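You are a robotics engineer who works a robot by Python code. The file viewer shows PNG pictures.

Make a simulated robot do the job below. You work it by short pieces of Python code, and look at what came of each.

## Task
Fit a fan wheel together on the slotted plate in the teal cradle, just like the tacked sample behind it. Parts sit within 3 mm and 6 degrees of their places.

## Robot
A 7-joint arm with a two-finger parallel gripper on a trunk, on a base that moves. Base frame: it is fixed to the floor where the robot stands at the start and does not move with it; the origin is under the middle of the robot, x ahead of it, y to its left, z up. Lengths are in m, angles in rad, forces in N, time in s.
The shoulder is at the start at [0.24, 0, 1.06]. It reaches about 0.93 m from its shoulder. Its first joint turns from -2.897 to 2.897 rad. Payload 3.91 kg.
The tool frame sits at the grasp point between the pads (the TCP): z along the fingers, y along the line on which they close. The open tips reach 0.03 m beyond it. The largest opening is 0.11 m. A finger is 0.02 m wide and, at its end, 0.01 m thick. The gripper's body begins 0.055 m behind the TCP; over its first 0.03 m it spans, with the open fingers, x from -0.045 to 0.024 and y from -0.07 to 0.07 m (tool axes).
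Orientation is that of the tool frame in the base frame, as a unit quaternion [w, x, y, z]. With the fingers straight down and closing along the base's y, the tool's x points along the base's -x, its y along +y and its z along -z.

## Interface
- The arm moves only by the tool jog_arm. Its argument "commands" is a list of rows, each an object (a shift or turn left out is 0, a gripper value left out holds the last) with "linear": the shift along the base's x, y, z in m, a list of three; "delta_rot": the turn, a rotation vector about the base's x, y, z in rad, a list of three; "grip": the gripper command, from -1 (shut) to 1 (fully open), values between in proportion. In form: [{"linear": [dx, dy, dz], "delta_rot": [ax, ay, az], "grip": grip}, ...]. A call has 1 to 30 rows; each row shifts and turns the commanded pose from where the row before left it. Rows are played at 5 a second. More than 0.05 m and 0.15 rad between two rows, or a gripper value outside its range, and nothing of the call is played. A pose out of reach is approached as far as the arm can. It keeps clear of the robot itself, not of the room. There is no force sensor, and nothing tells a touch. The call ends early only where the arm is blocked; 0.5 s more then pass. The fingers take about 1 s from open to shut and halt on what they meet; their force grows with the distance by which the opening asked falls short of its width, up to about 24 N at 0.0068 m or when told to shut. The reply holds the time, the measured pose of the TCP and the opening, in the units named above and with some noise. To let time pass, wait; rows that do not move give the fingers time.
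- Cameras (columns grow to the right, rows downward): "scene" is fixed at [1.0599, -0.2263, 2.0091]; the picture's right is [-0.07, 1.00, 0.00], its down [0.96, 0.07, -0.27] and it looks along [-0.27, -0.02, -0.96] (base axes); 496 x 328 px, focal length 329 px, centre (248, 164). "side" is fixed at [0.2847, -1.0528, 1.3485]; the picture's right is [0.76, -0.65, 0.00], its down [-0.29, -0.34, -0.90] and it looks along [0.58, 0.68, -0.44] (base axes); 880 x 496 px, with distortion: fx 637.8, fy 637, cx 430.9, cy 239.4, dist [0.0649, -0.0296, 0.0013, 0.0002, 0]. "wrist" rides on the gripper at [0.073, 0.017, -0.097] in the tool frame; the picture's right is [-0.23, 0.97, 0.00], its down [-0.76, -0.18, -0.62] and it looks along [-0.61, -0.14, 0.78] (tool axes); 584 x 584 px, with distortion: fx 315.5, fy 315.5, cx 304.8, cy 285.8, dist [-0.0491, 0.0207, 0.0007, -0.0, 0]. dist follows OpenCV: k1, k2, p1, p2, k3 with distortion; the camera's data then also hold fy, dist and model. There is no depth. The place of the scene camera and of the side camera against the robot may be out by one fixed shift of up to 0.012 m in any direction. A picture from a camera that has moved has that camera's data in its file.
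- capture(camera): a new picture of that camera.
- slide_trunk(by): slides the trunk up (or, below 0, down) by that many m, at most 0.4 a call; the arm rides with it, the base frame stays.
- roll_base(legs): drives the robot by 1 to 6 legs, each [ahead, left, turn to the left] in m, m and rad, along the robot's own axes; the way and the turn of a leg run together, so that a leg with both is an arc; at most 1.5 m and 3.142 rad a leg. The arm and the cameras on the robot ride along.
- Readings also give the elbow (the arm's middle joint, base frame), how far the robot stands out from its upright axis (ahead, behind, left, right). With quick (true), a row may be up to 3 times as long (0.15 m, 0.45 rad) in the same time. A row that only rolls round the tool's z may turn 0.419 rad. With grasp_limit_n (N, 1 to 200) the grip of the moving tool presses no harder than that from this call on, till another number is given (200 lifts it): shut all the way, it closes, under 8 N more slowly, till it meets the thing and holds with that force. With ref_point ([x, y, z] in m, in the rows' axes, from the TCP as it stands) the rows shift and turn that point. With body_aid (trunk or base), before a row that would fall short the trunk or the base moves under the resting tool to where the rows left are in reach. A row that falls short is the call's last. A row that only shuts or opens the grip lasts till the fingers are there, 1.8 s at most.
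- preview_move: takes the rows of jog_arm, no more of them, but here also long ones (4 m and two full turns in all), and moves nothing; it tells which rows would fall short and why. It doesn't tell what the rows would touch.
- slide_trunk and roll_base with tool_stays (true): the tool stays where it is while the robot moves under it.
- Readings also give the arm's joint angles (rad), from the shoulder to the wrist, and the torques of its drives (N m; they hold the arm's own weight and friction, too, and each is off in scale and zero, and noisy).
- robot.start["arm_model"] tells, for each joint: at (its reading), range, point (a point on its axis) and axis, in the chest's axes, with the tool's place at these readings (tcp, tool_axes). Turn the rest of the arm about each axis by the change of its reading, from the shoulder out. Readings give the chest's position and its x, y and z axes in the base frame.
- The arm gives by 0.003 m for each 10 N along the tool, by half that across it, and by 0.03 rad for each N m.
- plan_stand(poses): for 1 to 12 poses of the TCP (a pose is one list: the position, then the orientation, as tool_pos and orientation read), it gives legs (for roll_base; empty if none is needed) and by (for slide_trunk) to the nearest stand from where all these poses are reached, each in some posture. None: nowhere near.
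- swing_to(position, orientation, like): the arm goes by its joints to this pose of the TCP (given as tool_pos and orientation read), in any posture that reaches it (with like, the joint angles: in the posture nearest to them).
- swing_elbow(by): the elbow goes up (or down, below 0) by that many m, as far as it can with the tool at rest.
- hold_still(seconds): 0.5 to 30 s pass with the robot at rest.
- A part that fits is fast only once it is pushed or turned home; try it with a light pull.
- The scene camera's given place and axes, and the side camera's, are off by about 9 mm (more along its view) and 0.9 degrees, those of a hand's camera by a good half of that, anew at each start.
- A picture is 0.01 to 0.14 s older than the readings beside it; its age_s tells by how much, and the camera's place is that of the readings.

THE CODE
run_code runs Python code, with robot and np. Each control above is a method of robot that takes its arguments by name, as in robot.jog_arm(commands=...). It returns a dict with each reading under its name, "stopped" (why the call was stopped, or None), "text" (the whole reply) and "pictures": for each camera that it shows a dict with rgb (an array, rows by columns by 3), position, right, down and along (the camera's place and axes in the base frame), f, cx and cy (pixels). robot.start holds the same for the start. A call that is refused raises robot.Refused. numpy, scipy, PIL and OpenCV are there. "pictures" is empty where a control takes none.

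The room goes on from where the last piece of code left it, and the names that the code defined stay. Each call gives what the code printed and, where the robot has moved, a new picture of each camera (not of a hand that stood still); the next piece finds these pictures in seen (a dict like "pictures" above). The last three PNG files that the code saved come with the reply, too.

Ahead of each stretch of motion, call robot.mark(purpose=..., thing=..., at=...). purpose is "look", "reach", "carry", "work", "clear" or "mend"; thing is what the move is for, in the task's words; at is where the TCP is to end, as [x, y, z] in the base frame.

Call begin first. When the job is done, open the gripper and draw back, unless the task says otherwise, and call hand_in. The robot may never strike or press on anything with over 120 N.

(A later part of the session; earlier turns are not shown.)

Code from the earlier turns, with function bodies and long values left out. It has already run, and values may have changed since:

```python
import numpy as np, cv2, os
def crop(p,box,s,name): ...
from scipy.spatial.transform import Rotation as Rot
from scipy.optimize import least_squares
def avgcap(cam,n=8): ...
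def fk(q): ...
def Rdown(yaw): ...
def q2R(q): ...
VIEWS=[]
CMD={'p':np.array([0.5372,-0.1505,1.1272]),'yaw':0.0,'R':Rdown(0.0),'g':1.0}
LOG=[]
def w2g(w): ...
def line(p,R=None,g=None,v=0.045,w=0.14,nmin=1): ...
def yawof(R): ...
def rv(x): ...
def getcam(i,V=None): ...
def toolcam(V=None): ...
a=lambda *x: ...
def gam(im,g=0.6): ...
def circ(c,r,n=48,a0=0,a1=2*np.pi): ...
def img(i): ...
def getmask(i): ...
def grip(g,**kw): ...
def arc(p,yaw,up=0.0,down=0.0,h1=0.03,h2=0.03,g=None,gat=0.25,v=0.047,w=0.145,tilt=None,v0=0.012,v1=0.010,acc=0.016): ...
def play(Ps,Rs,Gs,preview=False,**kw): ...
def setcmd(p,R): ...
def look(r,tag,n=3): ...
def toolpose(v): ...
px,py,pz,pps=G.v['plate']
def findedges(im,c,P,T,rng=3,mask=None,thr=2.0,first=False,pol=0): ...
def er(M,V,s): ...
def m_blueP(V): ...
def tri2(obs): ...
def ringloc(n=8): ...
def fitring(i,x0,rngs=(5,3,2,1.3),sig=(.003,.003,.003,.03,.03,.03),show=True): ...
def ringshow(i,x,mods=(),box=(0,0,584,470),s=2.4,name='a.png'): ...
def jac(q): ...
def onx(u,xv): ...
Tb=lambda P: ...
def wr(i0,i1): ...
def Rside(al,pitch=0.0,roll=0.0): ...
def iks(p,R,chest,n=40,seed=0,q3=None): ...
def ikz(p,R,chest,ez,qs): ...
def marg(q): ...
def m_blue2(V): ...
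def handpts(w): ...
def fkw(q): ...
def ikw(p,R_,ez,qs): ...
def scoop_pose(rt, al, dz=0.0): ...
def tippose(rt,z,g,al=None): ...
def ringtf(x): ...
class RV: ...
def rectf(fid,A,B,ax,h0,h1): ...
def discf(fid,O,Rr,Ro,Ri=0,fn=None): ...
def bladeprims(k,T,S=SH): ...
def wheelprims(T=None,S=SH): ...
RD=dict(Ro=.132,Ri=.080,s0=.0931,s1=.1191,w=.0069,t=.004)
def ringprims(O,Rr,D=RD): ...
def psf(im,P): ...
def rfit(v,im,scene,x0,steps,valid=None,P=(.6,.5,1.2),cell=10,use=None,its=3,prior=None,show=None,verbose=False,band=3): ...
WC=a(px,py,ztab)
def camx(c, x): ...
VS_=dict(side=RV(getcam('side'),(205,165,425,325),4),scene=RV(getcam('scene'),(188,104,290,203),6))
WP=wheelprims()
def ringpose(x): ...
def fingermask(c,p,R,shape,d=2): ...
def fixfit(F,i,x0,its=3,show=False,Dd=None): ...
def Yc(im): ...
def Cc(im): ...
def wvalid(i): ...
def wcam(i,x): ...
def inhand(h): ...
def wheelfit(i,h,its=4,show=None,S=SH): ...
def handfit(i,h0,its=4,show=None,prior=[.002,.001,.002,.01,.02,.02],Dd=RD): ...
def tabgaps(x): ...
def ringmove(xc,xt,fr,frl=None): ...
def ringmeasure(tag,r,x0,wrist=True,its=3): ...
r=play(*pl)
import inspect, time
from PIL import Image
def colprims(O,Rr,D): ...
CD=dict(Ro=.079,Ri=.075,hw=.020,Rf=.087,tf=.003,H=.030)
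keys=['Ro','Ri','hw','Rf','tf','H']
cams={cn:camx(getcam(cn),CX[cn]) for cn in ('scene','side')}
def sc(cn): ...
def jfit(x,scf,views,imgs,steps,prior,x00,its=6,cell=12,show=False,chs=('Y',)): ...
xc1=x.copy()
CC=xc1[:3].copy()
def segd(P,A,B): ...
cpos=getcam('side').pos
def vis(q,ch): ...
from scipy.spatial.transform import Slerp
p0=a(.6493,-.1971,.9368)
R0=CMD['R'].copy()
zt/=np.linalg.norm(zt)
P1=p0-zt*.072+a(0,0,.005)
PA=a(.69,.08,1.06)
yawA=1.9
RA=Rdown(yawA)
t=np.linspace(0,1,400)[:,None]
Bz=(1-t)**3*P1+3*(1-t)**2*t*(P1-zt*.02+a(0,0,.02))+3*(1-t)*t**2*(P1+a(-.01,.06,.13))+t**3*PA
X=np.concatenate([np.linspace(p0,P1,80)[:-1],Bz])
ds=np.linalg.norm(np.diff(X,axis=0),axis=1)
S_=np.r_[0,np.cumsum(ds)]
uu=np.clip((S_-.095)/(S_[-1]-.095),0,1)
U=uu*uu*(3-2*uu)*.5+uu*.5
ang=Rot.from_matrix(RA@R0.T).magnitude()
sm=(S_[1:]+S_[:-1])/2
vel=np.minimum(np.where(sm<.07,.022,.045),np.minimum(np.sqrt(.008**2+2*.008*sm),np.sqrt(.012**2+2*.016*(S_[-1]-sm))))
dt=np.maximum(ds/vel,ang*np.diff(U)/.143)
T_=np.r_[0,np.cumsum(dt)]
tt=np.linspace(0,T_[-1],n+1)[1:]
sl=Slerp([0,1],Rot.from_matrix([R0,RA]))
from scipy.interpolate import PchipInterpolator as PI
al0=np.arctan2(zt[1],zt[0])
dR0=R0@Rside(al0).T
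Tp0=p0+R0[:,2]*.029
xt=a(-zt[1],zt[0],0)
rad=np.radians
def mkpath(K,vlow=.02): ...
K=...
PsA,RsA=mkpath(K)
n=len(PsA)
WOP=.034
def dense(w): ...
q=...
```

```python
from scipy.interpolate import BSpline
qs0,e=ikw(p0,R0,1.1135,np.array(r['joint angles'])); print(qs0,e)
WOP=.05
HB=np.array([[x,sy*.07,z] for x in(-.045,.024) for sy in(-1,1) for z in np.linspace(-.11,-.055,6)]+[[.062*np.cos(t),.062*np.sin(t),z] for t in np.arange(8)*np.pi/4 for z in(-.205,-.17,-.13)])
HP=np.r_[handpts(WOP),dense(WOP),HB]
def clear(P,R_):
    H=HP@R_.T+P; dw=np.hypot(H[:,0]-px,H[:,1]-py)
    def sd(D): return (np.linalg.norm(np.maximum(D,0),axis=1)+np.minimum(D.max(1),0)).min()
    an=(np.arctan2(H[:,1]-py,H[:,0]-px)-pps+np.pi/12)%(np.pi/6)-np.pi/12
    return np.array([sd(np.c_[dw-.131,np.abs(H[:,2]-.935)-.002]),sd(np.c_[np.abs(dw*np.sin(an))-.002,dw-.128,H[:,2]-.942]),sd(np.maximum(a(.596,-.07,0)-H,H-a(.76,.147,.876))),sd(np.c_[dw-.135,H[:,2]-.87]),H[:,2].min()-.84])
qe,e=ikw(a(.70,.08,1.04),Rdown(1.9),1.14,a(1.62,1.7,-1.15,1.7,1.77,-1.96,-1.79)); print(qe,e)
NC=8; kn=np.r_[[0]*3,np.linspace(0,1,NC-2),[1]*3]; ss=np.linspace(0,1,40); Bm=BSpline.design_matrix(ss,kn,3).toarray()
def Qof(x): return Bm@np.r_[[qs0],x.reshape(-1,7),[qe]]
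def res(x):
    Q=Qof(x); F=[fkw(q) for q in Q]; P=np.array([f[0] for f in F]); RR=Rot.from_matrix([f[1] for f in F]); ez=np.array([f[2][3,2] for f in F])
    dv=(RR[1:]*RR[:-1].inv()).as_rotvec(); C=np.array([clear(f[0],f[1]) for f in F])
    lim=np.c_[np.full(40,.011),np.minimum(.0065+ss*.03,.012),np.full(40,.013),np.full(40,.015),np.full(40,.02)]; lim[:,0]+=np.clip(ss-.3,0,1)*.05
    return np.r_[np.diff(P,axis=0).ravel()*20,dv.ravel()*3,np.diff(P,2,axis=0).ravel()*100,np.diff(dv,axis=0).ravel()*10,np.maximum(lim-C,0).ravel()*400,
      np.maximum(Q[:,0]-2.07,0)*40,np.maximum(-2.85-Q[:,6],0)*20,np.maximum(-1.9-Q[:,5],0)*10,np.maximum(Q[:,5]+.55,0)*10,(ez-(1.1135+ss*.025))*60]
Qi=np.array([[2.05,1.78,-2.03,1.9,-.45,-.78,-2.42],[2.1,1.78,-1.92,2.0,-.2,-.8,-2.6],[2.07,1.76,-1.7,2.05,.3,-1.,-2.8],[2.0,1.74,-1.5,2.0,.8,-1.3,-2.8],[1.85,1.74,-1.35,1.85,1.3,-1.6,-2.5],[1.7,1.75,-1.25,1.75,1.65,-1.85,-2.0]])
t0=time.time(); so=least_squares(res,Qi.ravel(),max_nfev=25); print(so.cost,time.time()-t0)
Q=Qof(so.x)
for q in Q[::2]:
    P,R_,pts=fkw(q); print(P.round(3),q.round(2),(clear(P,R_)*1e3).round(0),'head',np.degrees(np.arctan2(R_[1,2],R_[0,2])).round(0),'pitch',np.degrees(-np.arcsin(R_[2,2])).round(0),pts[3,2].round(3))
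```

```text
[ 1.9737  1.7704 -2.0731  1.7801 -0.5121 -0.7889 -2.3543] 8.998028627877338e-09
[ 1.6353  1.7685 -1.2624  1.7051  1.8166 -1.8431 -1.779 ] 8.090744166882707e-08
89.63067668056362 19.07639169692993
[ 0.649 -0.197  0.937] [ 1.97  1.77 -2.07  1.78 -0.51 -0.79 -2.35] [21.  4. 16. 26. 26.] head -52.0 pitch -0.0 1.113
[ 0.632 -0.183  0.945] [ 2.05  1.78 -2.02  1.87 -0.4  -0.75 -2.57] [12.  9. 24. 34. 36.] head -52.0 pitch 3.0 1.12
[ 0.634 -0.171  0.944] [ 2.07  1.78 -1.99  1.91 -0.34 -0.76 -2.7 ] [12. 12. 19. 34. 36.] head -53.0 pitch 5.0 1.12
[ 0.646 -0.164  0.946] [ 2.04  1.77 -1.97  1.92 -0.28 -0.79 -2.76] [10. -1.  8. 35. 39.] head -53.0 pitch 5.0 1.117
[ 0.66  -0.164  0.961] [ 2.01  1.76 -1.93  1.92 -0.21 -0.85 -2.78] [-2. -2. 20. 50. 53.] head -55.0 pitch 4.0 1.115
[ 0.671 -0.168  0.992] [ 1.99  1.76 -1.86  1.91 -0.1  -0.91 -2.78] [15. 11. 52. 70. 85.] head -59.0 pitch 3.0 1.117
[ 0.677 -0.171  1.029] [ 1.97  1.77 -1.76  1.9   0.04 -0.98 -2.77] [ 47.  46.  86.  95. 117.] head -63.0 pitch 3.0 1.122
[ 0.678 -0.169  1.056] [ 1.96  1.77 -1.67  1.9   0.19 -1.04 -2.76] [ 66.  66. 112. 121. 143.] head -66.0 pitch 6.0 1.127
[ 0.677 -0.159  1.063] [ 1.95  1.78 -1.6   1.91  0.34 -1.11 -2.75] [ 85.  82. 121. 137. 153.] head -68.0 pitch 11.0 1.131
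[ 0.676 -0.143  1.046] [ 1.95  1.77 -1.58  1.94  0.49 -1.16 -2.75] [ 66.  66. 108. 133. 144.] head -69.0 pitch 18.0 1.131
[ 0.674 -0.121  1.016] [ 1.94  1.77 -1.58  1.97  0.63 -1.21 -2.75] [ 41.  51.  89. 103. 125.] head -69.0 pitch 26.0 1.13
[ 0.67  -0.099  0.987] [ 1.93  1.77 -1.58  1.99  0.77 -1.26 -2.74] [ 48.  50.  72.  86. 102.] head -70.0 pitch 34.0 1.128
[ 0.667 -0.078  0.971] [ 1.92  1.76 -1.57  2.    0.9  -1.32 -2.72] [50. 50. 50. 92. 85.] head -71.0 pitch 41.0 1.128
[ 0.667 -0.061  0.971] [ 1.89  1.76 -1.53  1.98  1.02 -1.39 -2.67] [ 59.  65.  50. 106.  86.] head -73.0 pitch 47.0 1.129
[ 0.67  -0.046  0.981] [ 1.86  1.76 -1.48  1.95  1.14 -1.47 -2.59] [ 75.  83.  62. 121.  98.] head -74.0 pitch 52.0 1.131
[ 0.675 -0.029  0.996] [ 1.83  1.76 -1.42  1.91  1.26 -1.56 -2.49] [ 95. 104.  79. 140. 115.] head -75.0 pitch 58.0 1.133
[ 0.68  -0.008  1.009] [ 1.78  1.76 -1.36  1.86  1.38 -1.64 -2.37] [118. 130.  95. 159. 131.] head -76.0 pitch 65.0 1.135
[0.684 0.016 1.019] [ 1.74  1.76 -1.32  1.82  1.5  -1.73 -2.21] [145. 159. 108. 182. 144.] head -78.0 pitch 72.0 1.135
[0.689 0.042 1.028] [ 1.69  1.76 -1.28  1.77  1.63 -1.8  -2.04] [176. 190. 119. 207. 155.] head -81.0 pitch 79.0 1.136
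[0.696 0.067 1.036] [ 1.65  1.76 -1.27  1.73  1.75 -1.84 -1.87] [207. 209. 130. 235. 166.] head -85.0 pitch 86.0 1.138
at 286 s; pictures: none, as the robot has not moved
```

```python
WOP=.07
Ht=np.r_[handpts(WOP),dense(WOP),HB]; HP=Ht; LOW=(HP[:,1]<0)&(HP[:,2]>-.056)&(np.abs(HP[:,0])<.012)
def clear(P,R_):
    H=HP@R_.T+P; dw=np.hypot(H[:,0]-px,H[:,1]-py)
    def sd(D): return (np.linalg.norm(np.maximum(D,0),axis=1)+np.minimum(D.max(1),0)).min()
    an=(np.arctan2(H[:,1]-py,H[:,0]-px)-pps+np.pi/12)%(np.pi/6)-np.pi/12
    return np.array([min(sd(np.c_[dw-.131,np.abs(H[:,2]-.935)-.002]),sd(np.c_[dw-.131,.933-H[:,2]][LOW])),sd(np.c_[np.abs(dw*np.sin(an))-.002,dw-.128,H[:,2]-.942]),sd(np.maximum(a(.596,-.07,0)-H,H-a(.76,.147,.876))),sd(np.c_[dw-.135,H[:,2]-.87]),H[:,2].min()-.84])
def res(x):
    Q=Qof(x); F=[fkw(q) for q in Q]; P=np.array([f[0] for f in F]); RR=Rot.from_matrix([f[1] for f in F]); ez=np.array([f[2][3,2] for f in F])
    dv=(RR[1:]*RR[:-1].inv()).as_rotvec(); C=np.array([clear(f[0],f[1]) for f in F])
    lim=np.c_[np.full(40,.011),np.minimum(.004+ss*.06,.012),np.full(40,.015),np.full(40,.015),np.full(40,.02)]; lim[:,0]+=np.clip(ss-.4,0,1)*.05
    return np.r_[np.diff(P,axis=0).ravel()*20,dv.ravel()*3,np.diff(P,2,axis=0).ravel()*100,np.diff(dv,axis=0).ravel()*10,np.maximum(lim-C,0).ravel()*400,
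      np.maximum(Q[:,0]-2.085,0)*40,np.maximum(-2.85-Q[:,6],0)*20,np.maximum(-1.9-Q[:,5],0)*10,np.maximum(Q[:,5]+.55,0)*10,(ez-(1.1135+ss*.025))*60]
Qi=np.array([[2.03,1.78,-2.05,1.87,-.48,-.79,-2.4],[2.12,1.78,-1.95,1.99,-.2,-.77,-2.65],[2.16,1.76,-1.75,2.08,.3,-.9,-2.85],[2.05,1.74,-1.5,2.05,.85,-1.3,-2.8],[1.85,1.74,-1.35,1.85,1.35,-1.6,-2.5],[1.7,1.75,-1.27,1.75,1.68,-1.8,-2.0]])
t0=time.time(); so=least_squares(res,Qi.ravel(),max_nfev=50); print(so.cost,time.time()-t0)
Q=Qof(so.x)
for q in Q[::2]:
    P,R_,pts=fkw(q); print(P.round(3),q.round(2),(clear(P,R_)*1e3).round(0),'head',np.degrees(np.arctan2(R_[1,2],R_[0,2])).round(0),'pitch',np.degrees(-np.arcsin(R_[2,2])).round(0),'xz',R_[2,0].round(2),pts[3,2].round(3))
```

```text
1.2730005999634117 45.35774898529053
[ 0.649 -0.197  0.937] [ 1.97  1.77 -2.07  1.78 -0.51 -0.79 -2.35] [31.  4. 16. 17. 26.] head -52.0 pitch -0.0 xz -0.01 1.113
[ 0.641 -0.193  0.943] [ 2.02  1.77 -2.01  1.83 -0.36 -0.75 -2.48] [24. 10. 16. 22. 35.] head -53.0 pitch 4.0 xz 0.02 1.115
[ 0.634 -0.186  0.947] [ 2.05  1.77 -1.96  1.87 -0.21 -0.76 -2.6 ] [19. 13. 17. 27. 42.] head -56.0 pitch 7.0 xz 0.05 1.116
[ 0.629 -0.178  0.95 ] [ 2.07  1.77 -1.91  1.92 -0.05 -0.79 -2.7 ] [17. 15. 24. 31. 47.] head -58.0 pitch 10.0 xz 0.08 1.117
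[ 0.624 -0.168  0.952] [ 2.08  1.77 -1.87  1.96  0.09 -0.85 -2.77] [17. 14. 29. 31. 52.] head -61.0 pitch 14.0 xz 0.12 1.119
[ 0.623 -0.157  0.954] [ 2.09  1.77 -1.82  2.    0.22 -0.92 -2.8 ] [18. 12. 33. 33. 57.] head -63.0 pitch 17.0 xz 0.16 1.12
[ 0.623 -0.144  0.958] [ 2.08  1.77 -1.78  2.03  0.34 -0.99 -2.81] [21. 18. 42. 39. 63.] head -65.0 pitch 20.0 xz 0.22 1.121
[ 0.624 -0.129  0.962] [ 2.08  1.76 -1.73  2.05  0.45 -1.06 -2.8 ] [30. 31. 42. 49. 68.] head -67.0 pitch 24.0 xz 0.27 1.123
[ 0.627 -0.115  0.966] [ 2.06  1.76 -1.68  2.07  0.57 -1.13 -2.78] [42. 46. 46. 63. 73.] head -69.0 pitch 28.0 xz 0.33 1.124
[ 0.63  -0.099  0.971] [ 2.05  1.76 -1.63  2.09  0.68 -1.2  -2.74] [53. 53. 49. 79. 78.] head -69.0 pitch 32.0 xz 0.38 1.125
[ 0.635 -0.083  0.976] [ 2.03  1.76 -1.57  2.09  0.8  -1.26 -2.7 ] [62. 61. 48. 96. 84.] head -70.0 pitch 36.0 xz 0.42 1.126
[ 0.64  -0.066  0.982] [ 2.    1.76 -1.52  2.08  0.91 -1.33 -2.65] [ 72.  71.  55. 114.  91.] head -71.0 pitch 41.0 xz 0.45 1.128
[ 0.646 -0.05   0.988] [ 1.97  1.76 -1.47  2.06  1.03 -1.41 -2.58] [ 83.  82.  63. 131.  99.] head -72.0 pitch 46.0 xz 0.46 1.129
[ 0.652 -0.033  0.994] [ 1.92  1.76 -1.43  2.03  1.13 -1.5  -2.5 ] [ 95.  96.  72. 143. 108.] head -74.0 pitch 51.0 xz 0.45 1.13
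[ 0.659 -0.016  1.001] [ 1.87  1.76 -1.39  1.99  1.24 -1.59 -2.41] [110. 112.  80. 154. 116.] head -76.0 pitch 57.0 xz 0.42 1.132
[0.666 0.001 1.008] [ 1.82  1.76 -1.35  1.94  1.34 -1.67 -2.31] [127. 131.  90. 167. 126.] head -79.0 pitch 62.0 xz 0.37 1.133
[0.673 0.019 1.015] [ 1.77  1.76 -1.32  1.89  1.44 -1.74 -2.2 ] [145. 153. 100. 182. 136.] head -82.0 pitch 68.0 xz 0.31 1.134
[0.681 0.037 1.022] [ 1.72  1.76 -1.3   1.83  1.55 -1.79 -2.08] [165. 176. 110. 199. 146.] head -85.0 pitch 74.0 xz 0.24 1.135
[0.688 0.054 1.029] [ 1.68  1.76 -1.28  1.78  1.65 -1.83 -1.96] [187. 201. 120. 217. 156.] head -88.0 pitch 81.0 xz 0.15 1.137
[0.696 0.071 1.036] [ 1.65  1.76 -1.27  1.73  1.76 -1.84 -1.84] [210. 210. 130. 238. 166.] head -90.0 pitch 87.0 xz 0.05 1.139
at 286 s; pictures: none, as the robot has not moved
```

```python
print(RD)
sd_=np.linspace(0,1,400); Qd=BSpline.design_matrix(sd_,kn,3).toarray()@np.r_[[qs0],so.x.reshape(-1,7),[qe]]
F=[fkw(q) for q in Qd]; X=np.array([f[0] for f in F]); RR=Rot.from_matrix([f[1] for f in F]); da=(RR[1:]*RR[:-1].inv()).magnitude()
ds=np.linalg.norm(np.diff(X,axis=0),axis=1); S_=np.r_[0,np.cumsum(ds)]; sm=(S_[1:]+S_[:-1])/2
vel=np.minimum(np.where(sm<.06,.014,.045),np.minimum(np.sqrt(.006**2+2*.004*sm),np.sqrt(.012**2+2*.016*(S_[-1]-sm))))
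dt=np.maximum(ds/vel,da/.143); T_=np.r_[0,np.cumsum(dt)]; n=int(np.ceil(T_[-1])); tt=np.linspace(0,T_[-1],n+1)[1:]
PsA=list(np.stack([np.interp(tt,T_,X[:,k]) for k in range(3)],1)); RsA=list(Slerp(T_,RR)(np.minimum(tt,T_[-1])).as_matrix())
RsA[-1]=Rdown(1.9)
pv=play(PsA,RsA,[w2g(WOP)]*n,preview=True)['text']; print(n,pv)
if 'fall short' not in pv or pv.startswith('no row'):
    robot.mark(purpose='clear',thing='blue ring',at=[float(v) for v in PsA[-1]])
    r=grip(w2g(WOP))
    Gs=[w2g(WOP)]*(n-6)+[w2g(.04)]*6
    r=play(PsA,RsA,Gs)
    print({k:r[k] for k in ('chest position','robot x, y, heading','stands out')})
```

```text
{'Ro': 0.132, 'Ri': 0.08, 's0': 0.0931, 's1': 0.1191, 'w': 0.0069, 't': 0.004}
19 every row is in reach
grip t 287.7 w 0.0701 pos [0.6489, -0.1973, 0.9335] None
t 292.3 n 19 pos [0.7001, 0.0801, 1.0401] err mm [0.1 0.1 0.1] rot mrad [ 1.  4. -4.] w 0.04 stopped None q [ 1.66  1.85 -1.33  1.7   1.88 -1.77 -1.8 ] elb [0.3528, 0.0785, 1.1645]
{'chest position': [0.2485, 0.4256, 1.0584], 'robot x, y, heading': [0.1086, 0.4285, -0.012], 'stands out': [0.659, 0.34, 0.34, 0.44]}
at 292 s; pictures: scene, wrist, side
```

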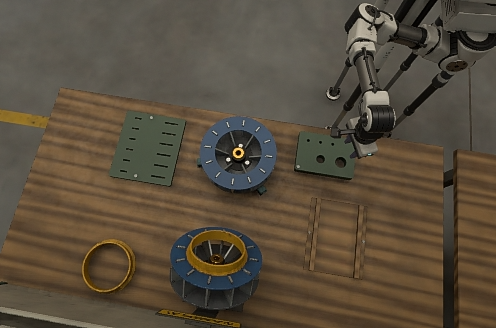

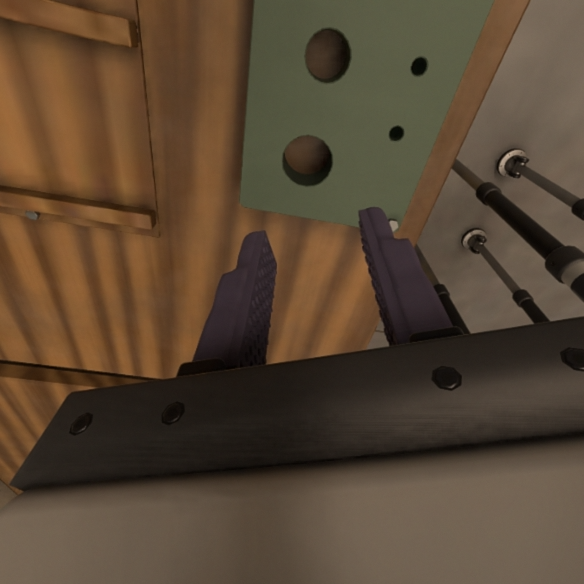

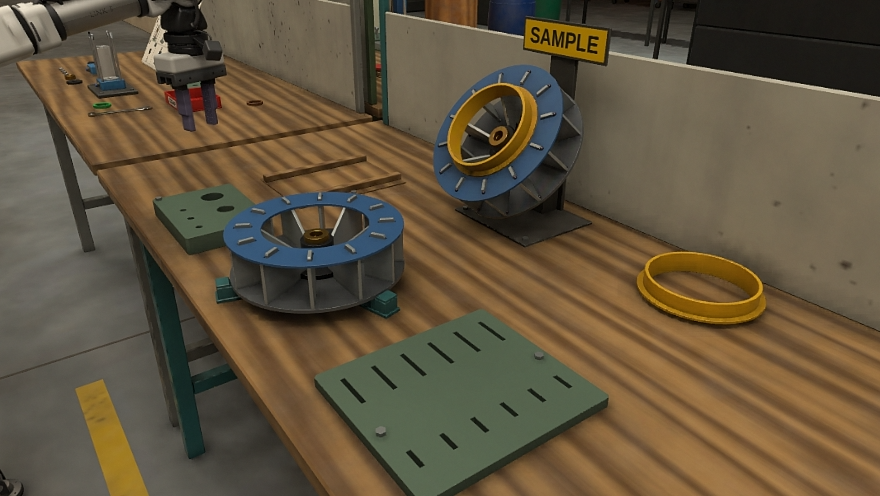

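```python
SD1=avgcap('side',20)[0]; SC1=avgcap('scene',20)[0]; IM1={'side':SD1,'scene':SC1}
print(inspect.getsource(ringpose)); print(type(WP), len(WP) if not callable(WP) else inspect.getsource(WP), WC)
def scR(cn):
    def f(x):
        O,Rr=ringpose(x); return cams[cn]+(WP+ringprims(O,Rr),)
    return f
xr=a(0,-.0005,-.0088,0,0,0)
xr=jfit(xr,scR,VS_,IM1,[.0004]*3+[.003]*3,[.003]*3+[.03]*3,xr.copy(),its=3,show=True)
print(ringpose(xr))
```

```text
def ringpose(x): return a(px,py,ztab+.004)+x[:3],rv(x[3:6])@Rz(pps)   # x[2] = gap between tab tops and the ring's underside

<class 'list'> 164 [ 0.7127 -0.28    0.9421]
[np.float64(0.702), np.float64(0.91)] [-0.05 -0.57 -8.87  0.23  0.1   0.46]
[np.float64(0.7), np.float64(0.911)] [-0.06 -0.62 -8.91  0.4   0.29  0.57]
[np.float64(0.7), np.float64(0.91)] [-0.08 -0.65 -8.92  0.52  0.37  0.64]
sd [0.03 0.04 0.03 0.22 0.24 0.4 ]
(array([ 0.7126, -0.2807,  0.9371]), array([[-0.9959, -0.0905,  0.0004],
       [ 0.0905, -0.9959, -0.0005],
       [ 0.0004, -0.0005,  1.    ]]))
at 292 s; pictures: f_scene.png
```

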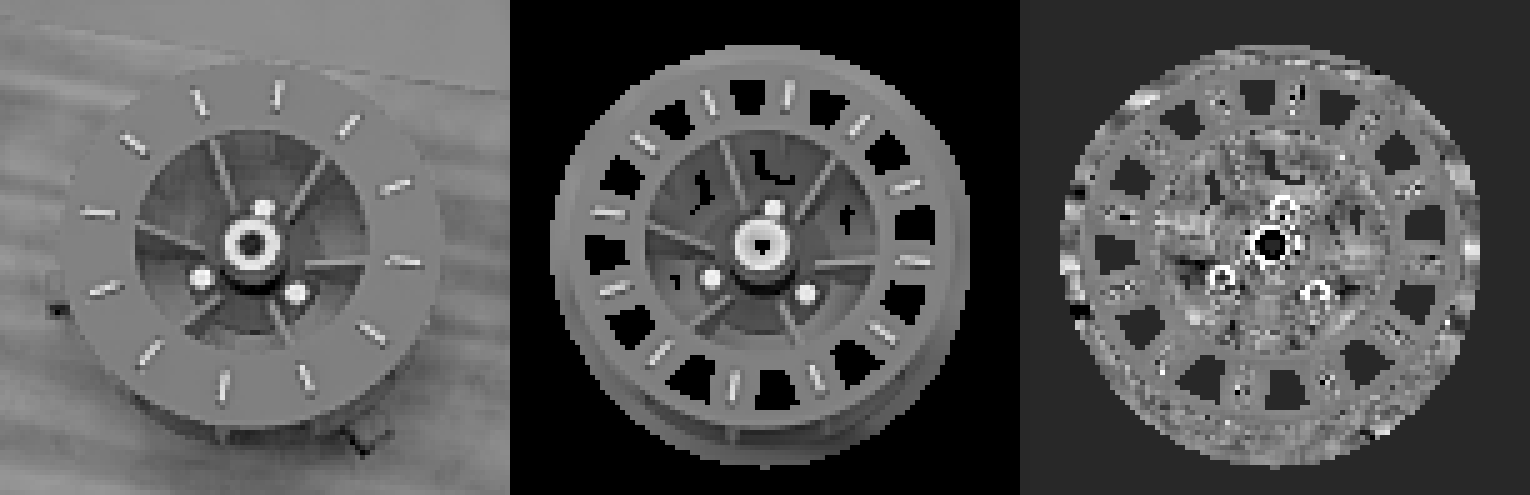

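```python
b=np.array(r['robot x, y, heading']); d=a(.178,-.37)-b[:2]; c_,s_=np.cos(b[2]),np.sin(b[2])
leg=[float(c_*d[0]+s_*d[1]),float(-s_*d[0]+c_*d[1]),0.0]; print(leg)
robot.mark(purpose='reach',thing='yellow collar',at=[1.068,-.622,.874])
r=robot.roll_base(legs=[leg]); print(r['text'])
chest=np.array(r['chest position']); RC=np.array(r['chest axes']).T
```

```text
[0.07897677329361706, -0.7976097286769567, 0.0]
time_s: 299.1
tool_pos: [0.7608, -0.7376, 1.0389]
orientation: [0.0, 0.809, -0.588, 0.0]
width: 0.04
joint angles: [1.655, 1.848, -1.328, 1.702, 1.883, -1.768, -1.799]
joint torques: [0.54, 15.0, 13.07, -1.96, -0.12, -0.07, 0.03]
elbow: [0.4062, -0.7328, 1.1634]
trunk travel left (down, up): [-0.572, 0.11]
robot x, y, heading: [0.1708, -0.3805, -0.024]
stands out: [0.658, 0.34, 0.34, 0.44]
chest position: [0.3128, -0.3857, 1.057]
chest axes: [[0.9997, -0.0253, -0.0002], [0.0253, 0.9997, -0.0003], [0.0002, 0.0003, 1.0]]
at 299 s; pictures: scene, wrist, side
```

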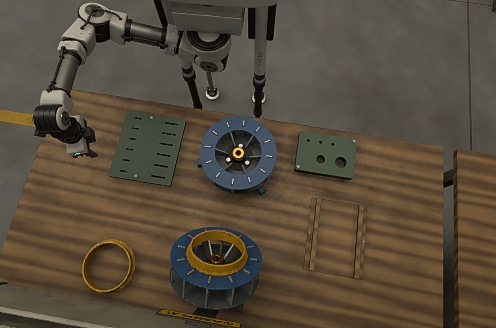

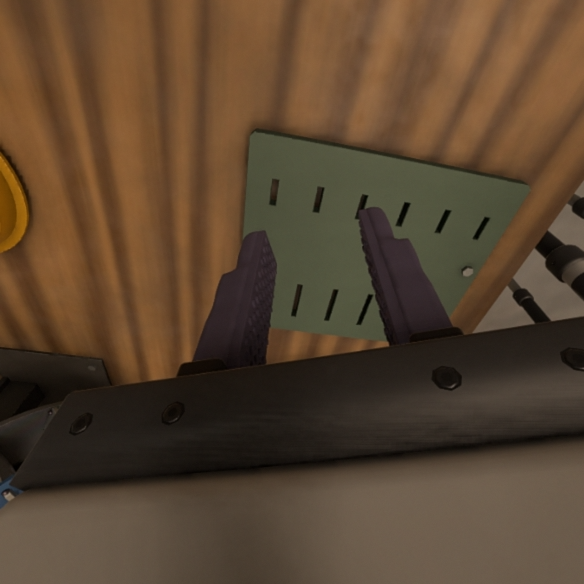

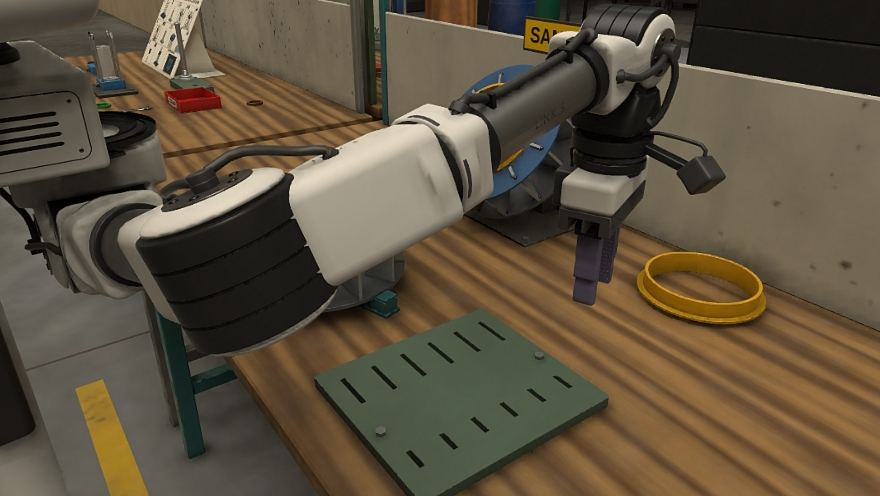

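```python
setcmd(r['tool_pos'],q2R(r['orientation'])); CMD['yaw']=yawof(CMD['R']); CMD['g']=w2g(.04); print(CMD['yaw'])
yawC=np.radians(129.77-90); uC=a(-np.sin(yawC),np.cos(yawC),0)
Pg=CC+uC*.0812+a(0,0,.002); Pre=Pg+a(0,0,.047)
Ps,Rs,Gs=arc(Pre,yawC,up=0,down=.01,h1=0.0,h2=.06,g=w2g(.04))
pv=play(Ps+[Pg+a(0,0,.02),Pg],Rs+[Rs[-1]]*2,Gs+[Gs[-1]]*2,preview=True)['text']; print(len(Ps),pv)
if pv.startswith('every'):
    robot.mark(purpose='reach',thing='yellow collar',at=[float(v) for v in Pg])
    r=play(Ps,Rs,Gs); iC=look(r,'collar pre',6); print(iC,r['joint torques'],r['chest position'])
    crop(VIEWS[iC],(0,0,584,584),2,'w.png')
```

```text
1.8845881863069258
10 every row is in reach
t 301.4 n 10 pos [1.065, -0.6243, 0.9218] err mm [-2.7 -1.9  0.8] rot mrad [ 3. -3. -3.] w 0.04 stopped None q [ 0.69  1.72 -1.69  0.73  1.76 -1.6  -0.68] elb [0.7023, -0.5972, 1.1053]
152 [-0.6, 21.62, 9.26, -1.73, -0.17, 0.01, -0.05] [0.3118, -0.3845, 1.0569]
at 301 s; pictures: scene, wrist, side, w.png
```

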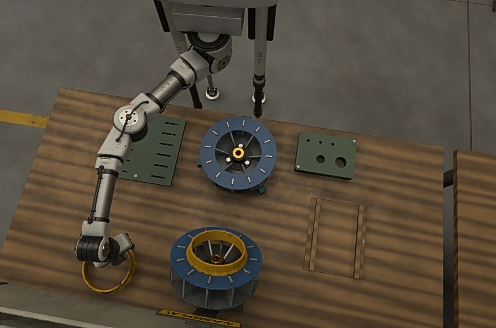

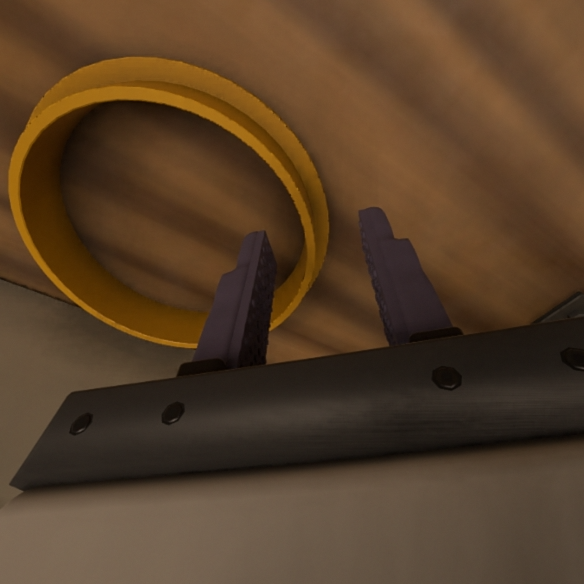

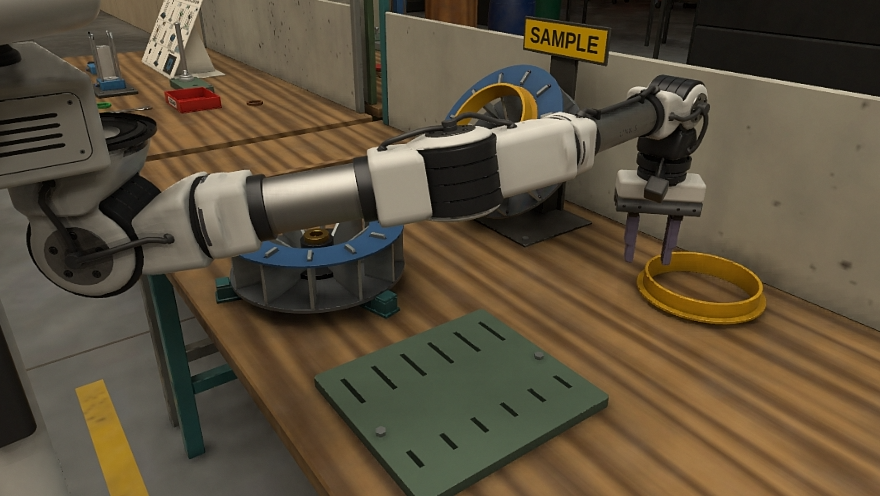

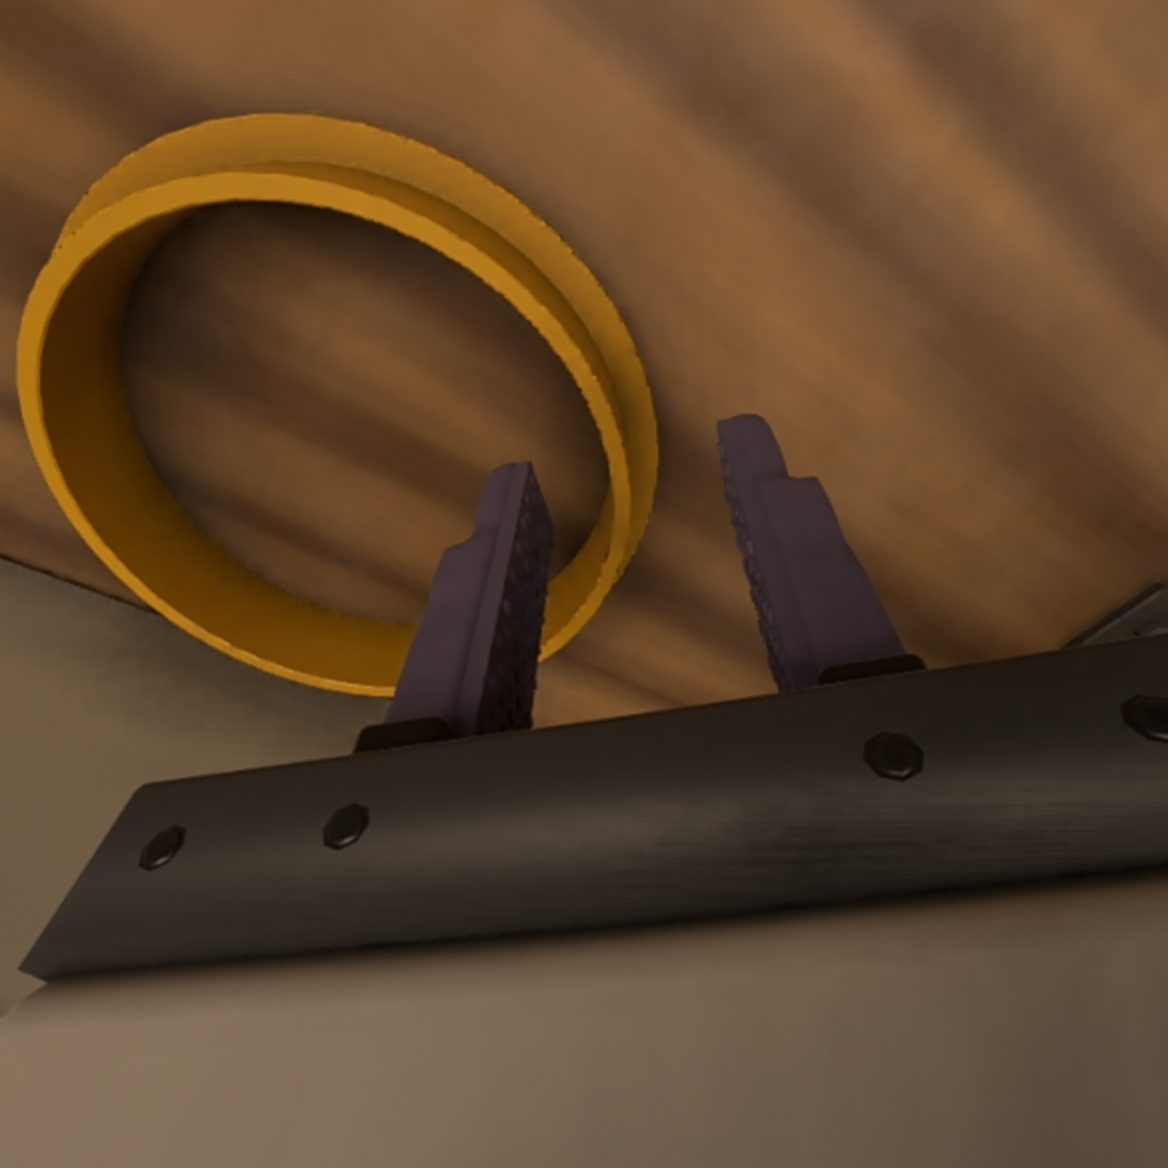

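```python
tc=toolcam(); VW=RV(tc,(0,30,380,380),3)
def toolscene(x,D=None):
    D=dict(CD) if D is None else D
    return tc.pos,tc.R,colprims(x[:3],rv(a(x[3],x[4],0))@np.diag([-1.,1,-1]),D)
CD=dict(zip(keys,xc1[3:])); CD['H']=.033
p_,R_=toolpose(VIEWS[iC]); x0=np.r_[R_.T@(CC-p_),0,0]; print(x0, p_)
def showov(V,sc_,im,name,s=3,g=.7):
    ID=V.render(*sc_); b=V.box
    out=gam(cv2.resize(im[b[1]:b[3],b[0]:b[2]],None,fx=V.SS,fy=V.SS,interpolation=cv2.INTER_CUBIC),g).copy()
    e=np.zeros(ID.shape,bool); e[1:]|=ID[1:]!=ID[:-1]; e[:,1:]|=ID[:,1:]!=ID[:,:-1]; out[e]=(255,0,0); Image.fromarray(out).save(name)
showov(VW,toolscene(x0),VIEWS[iC]['rgb'],'o.png')
print(VIEWS[iC].keys())
```

```text
[-0.0037 -0.0812  0.0496  0.      0.    ] [ 1.0649 -0.6247  0.9215]
dict_keys(['position', 'right', 'down', 'along', 'f', 'cx', 'cy', 'fy', 'dist', 'model', 'age_s', 'rgb', 'tag', 'tool_pos', 'ori', 'q', 'width', 'chest', 'f32', 'cmd', 'elbow', 'tq'])
at 301 s; pictures: o.png
```

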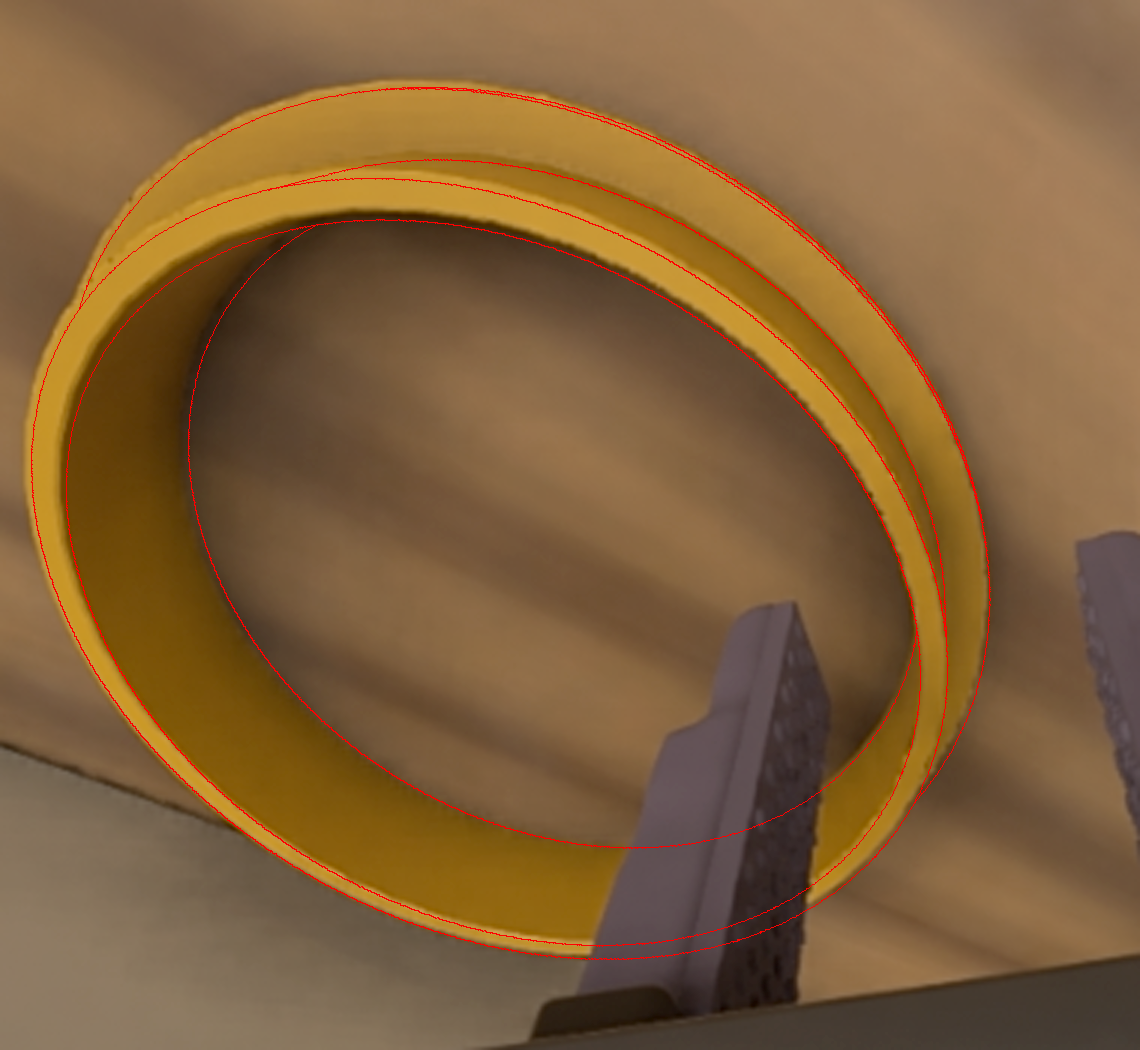

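```python
def coledges(D,n=240):
    E=[(D['Ro'],0),(D['Ri'],0),(D['Rf'],-D['hw']),(D['Ri'],-D['H']),(D['Ro'],-D['hw']),(D['Rf'],-D['hw']-D['tf'])]
    L=[circ(a(0,0,z),rr,n) for rr,z in E]
    return np.concatenate([l[0] for l in L]),np.concatenate([l[1] for l in L]),np.repeat(np.arange(len(E)),n)
def colhid(Pl,cl,D,m=.0003):
    d=cl-Pl; d/=np.linalg.norm(d,axis=1)[:,None]; X=Pl[:,None]+d[:,None]*np.arange(.001,.2,.0005)[None,:,None]; rr=np.hypot(X[...,0],X[...,1]); z=X[...,2]
    return (((rr>D['Ri']+m)&(rr<D['Ro']-m)&(z<-m)&(z>-D['H']+m))|((rr>D['Ri']+m)&(rr<D['Rf']-m)&(z<-D['hw']-m)&(z>-D['hw']-D['tf']+m))).any(1)
FL=np.diag([-1.,1,-1])
def colpose(x): return x[:3],rv(a(x[3],x[4],0))@FL
def colfit(im,mask,x0,D,free=(),cam=None,rngs=(5,3,2,1.5,1.5),name='o.png',box=(0,0,420,420),pose=None,thr=2.):
    cam=tc if cam is None else cam; pose=colpose if pose is None else pose; x=np.r_[x0,[D[k] for k in free]]; n0=len(x0)
    def mod(x):
        Dd=dict(D); Dd.update(zip(free,x[n0:])); O,Rr=pose(x); P,T,idn=coledges(Dd); return P@Rr.T+O,T@Rr.T,idn,P,Dd,Rr.T@(cam.pos-O)
    for rng in rngs:
        P,T,idn,Pl,Dd,cl=mod(x); ok=~colhid(Pl,cl,Dd); uv=cam.proj(P)
        facing=((cl-Pl)[:,:2]*Pl[:,:2]).sum(1)>0; ok&=~((idn==2)&facing)&~((idn==5)&~facing)
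        iv=np.where(ok)[0]; dd=np.linalg.norm(uv[iv,None]-uv[None,iv],axis=2); dd[idn[iv,None]==idn[None,iv]]=99; dd[(idn[iv,None]+idn[None,iv]==7)&(np.abs(idn[iv,None]-idn[None,iv])==3)]=99; iv=iv[dd.min(1)>3.5]
        oi,q,nn,g=findedges(im,cam,P[iv],T[iv],rng,mask,thr); ii=iv[oi]
        f=lambda x:((cam.proj(mod(x)[0][ii])-q)*nn).sum(1)/.3
        so=least_squares(f,x,loss='cauchy',f_scale=1.5 if rng<2.5 else 4,x_scale=.001); x=so.x
    e=f(x)*.3; sd=np.sqrt(np.diag(np.linalg.inv(so.jac.T@so.jac)))
    print('x',(x*1e3).round(2),'sd',(sd*1e3).round(2),[(k,int((idn[ii]==k).sum()),round(float(np.median(e[idn[ii]==k])),2),round(float(np.median(np.abs(e[idn[ii]==k]))),2)) for k in range(6) if (idn[ii]==k).any()])
    if name:
        s=3; b=box; out=gam(cv2.resize(np.clip(im,0,255).astype(np.uint8)[b[1]:b[3],b[0]:b[2]],None,fx=s,fy=s,interpolation=cv2.INTER_CUBIC),.7).copy(); uv=cam.proj(mod(x)[0])
        for k in np.where(ok)[0]: cv2.circle(out,tuple(int(v) for v in ((uv[k]-b[:2]+.5)*s)),1,(0,0,255) if k in ii else (255,0,0),-1)
        Image.fromarray(out).save(name)
    return x,Dd
x1,D1=colfit(img(iC),getmask(iC),x0,CD,free=('Ri','hw','Rf','H'))
O,Rr=colpose(x1); print('world',p_+R_@O,(R_@Rr)[:,2])
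```

```text
x [ -2.58 -81.1   49.68   3.42   3.79  74.54  21.14  87.78  32.13] sd [0.02 0.03 0.04 0.49 0.51 0.02 0.1  0.03 0.05] [(0, 175, -0.0, 0.21), (1, 182, -0.05, 0.22), (2, 48, 0.22, 0.35), (3, 110, -0.03, 0.15), (4, 60, 0.11, 0.15), (5, 57, -0.18, 0.33)]
world [ 1.1188 -0.6854  0.8719] [-0.0021  0.0032  1.    ]
at 301 s; pictures: o.png
```

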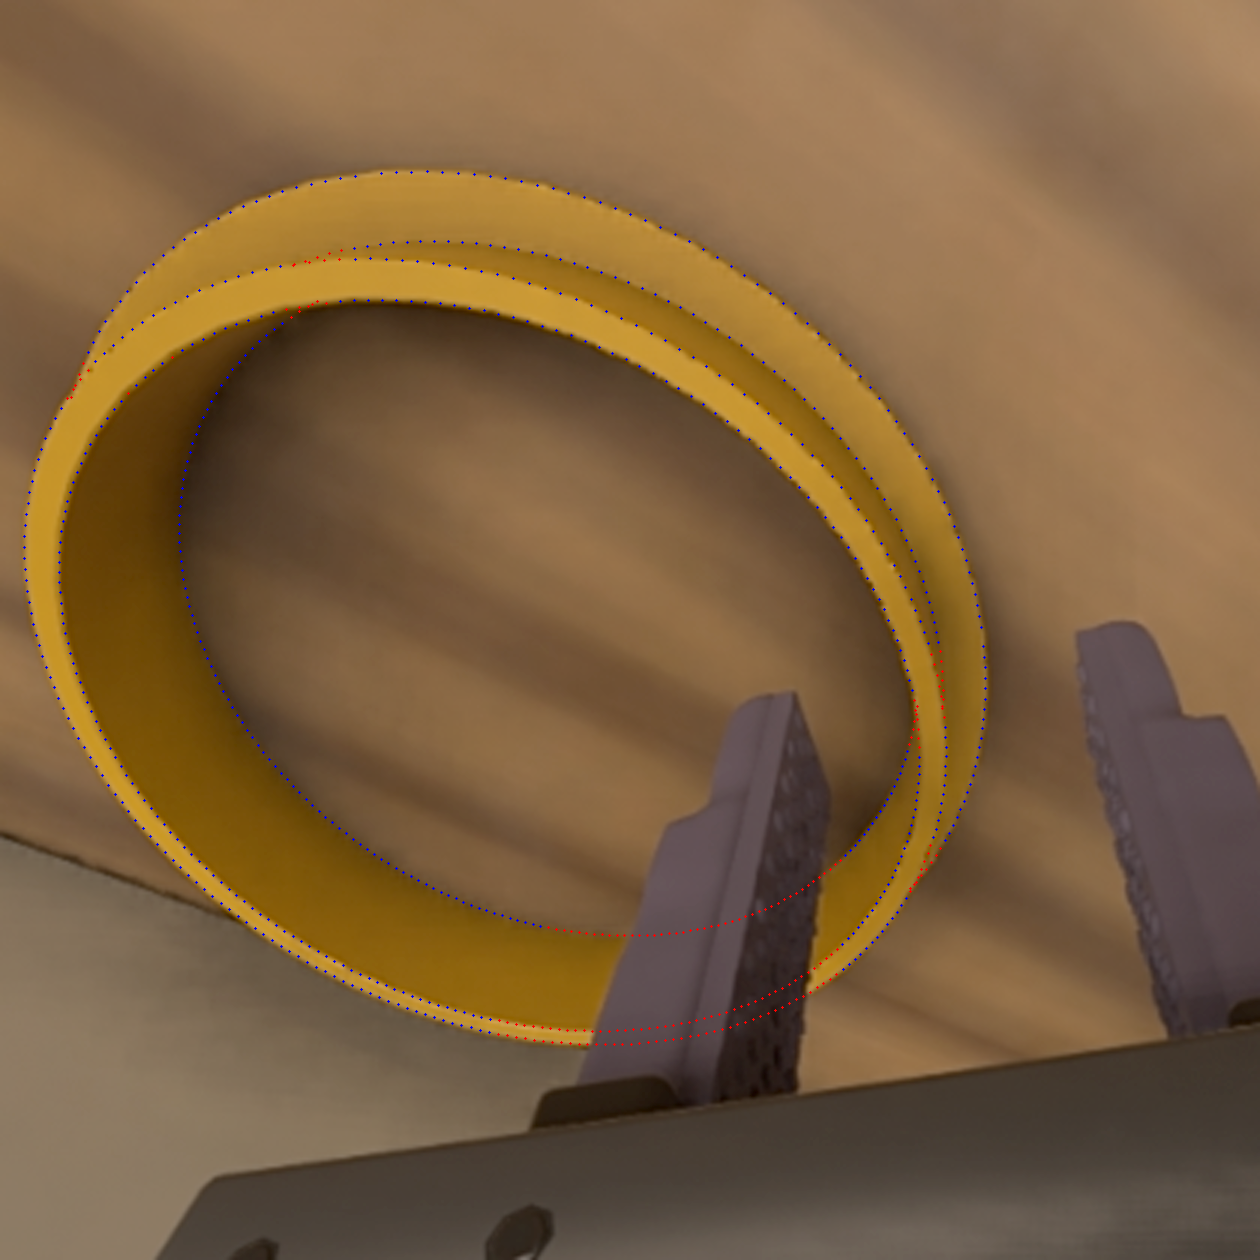

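```python
CD.update(Ri=.0745,hw=.0215,Rf=.088,tf=.003,H=.032)
Pg=CMD['p']+R_@(x1[:3]-a(0,-.0809,.0015)); print(Pg)
Ps,Rs,Gs=line(Pg,v=.02,g=w2g(.034))
r=play(Ps,Rs,Gs); iG=look(r,'collar down',6)
x2,_=colfit(img(iG),getmask(iG),a(0,-.0809,.0015,.003,.003),CD,rngs=(6,4,2,1.5,1.5),box=(0,50,420,430)); print(r['joint torques']); TQ0=np.array(r['joint torques'])
```

```text
[ 1.07   -0.6208  0.8729]
t 302.7 n 4 pos [1.0684, -0.6217, 0.874] err mm [-1.6 -0.9  1.1] rot mrad [ 3. -3. -3.] w 0.0341 stopped None q [ 0.68  1.65 -1.69  0.74  1.72 -1.55 -0.67] elb [0.7077, -0.5941, 1.0824]
x [  0.75 -79.94   2.57   0.87   4.54] sd [0.02 0.02 0.04 0.39 0.5 ] [(0, 84, -0.08, 0.33), (1, 93, 0.18, 0.19), (2, 29, 0.21, 0.26), (3, 81, -0.14, 0.38), (4, 65, 0.04, 0.12), (5, 51, -0.92, 0.92)]
[0.89, 22.24, 9.07, -1.06, -0.09, 0.03, -0.03]
at 303 s; pictures: scene, wrist, side, o.png
```

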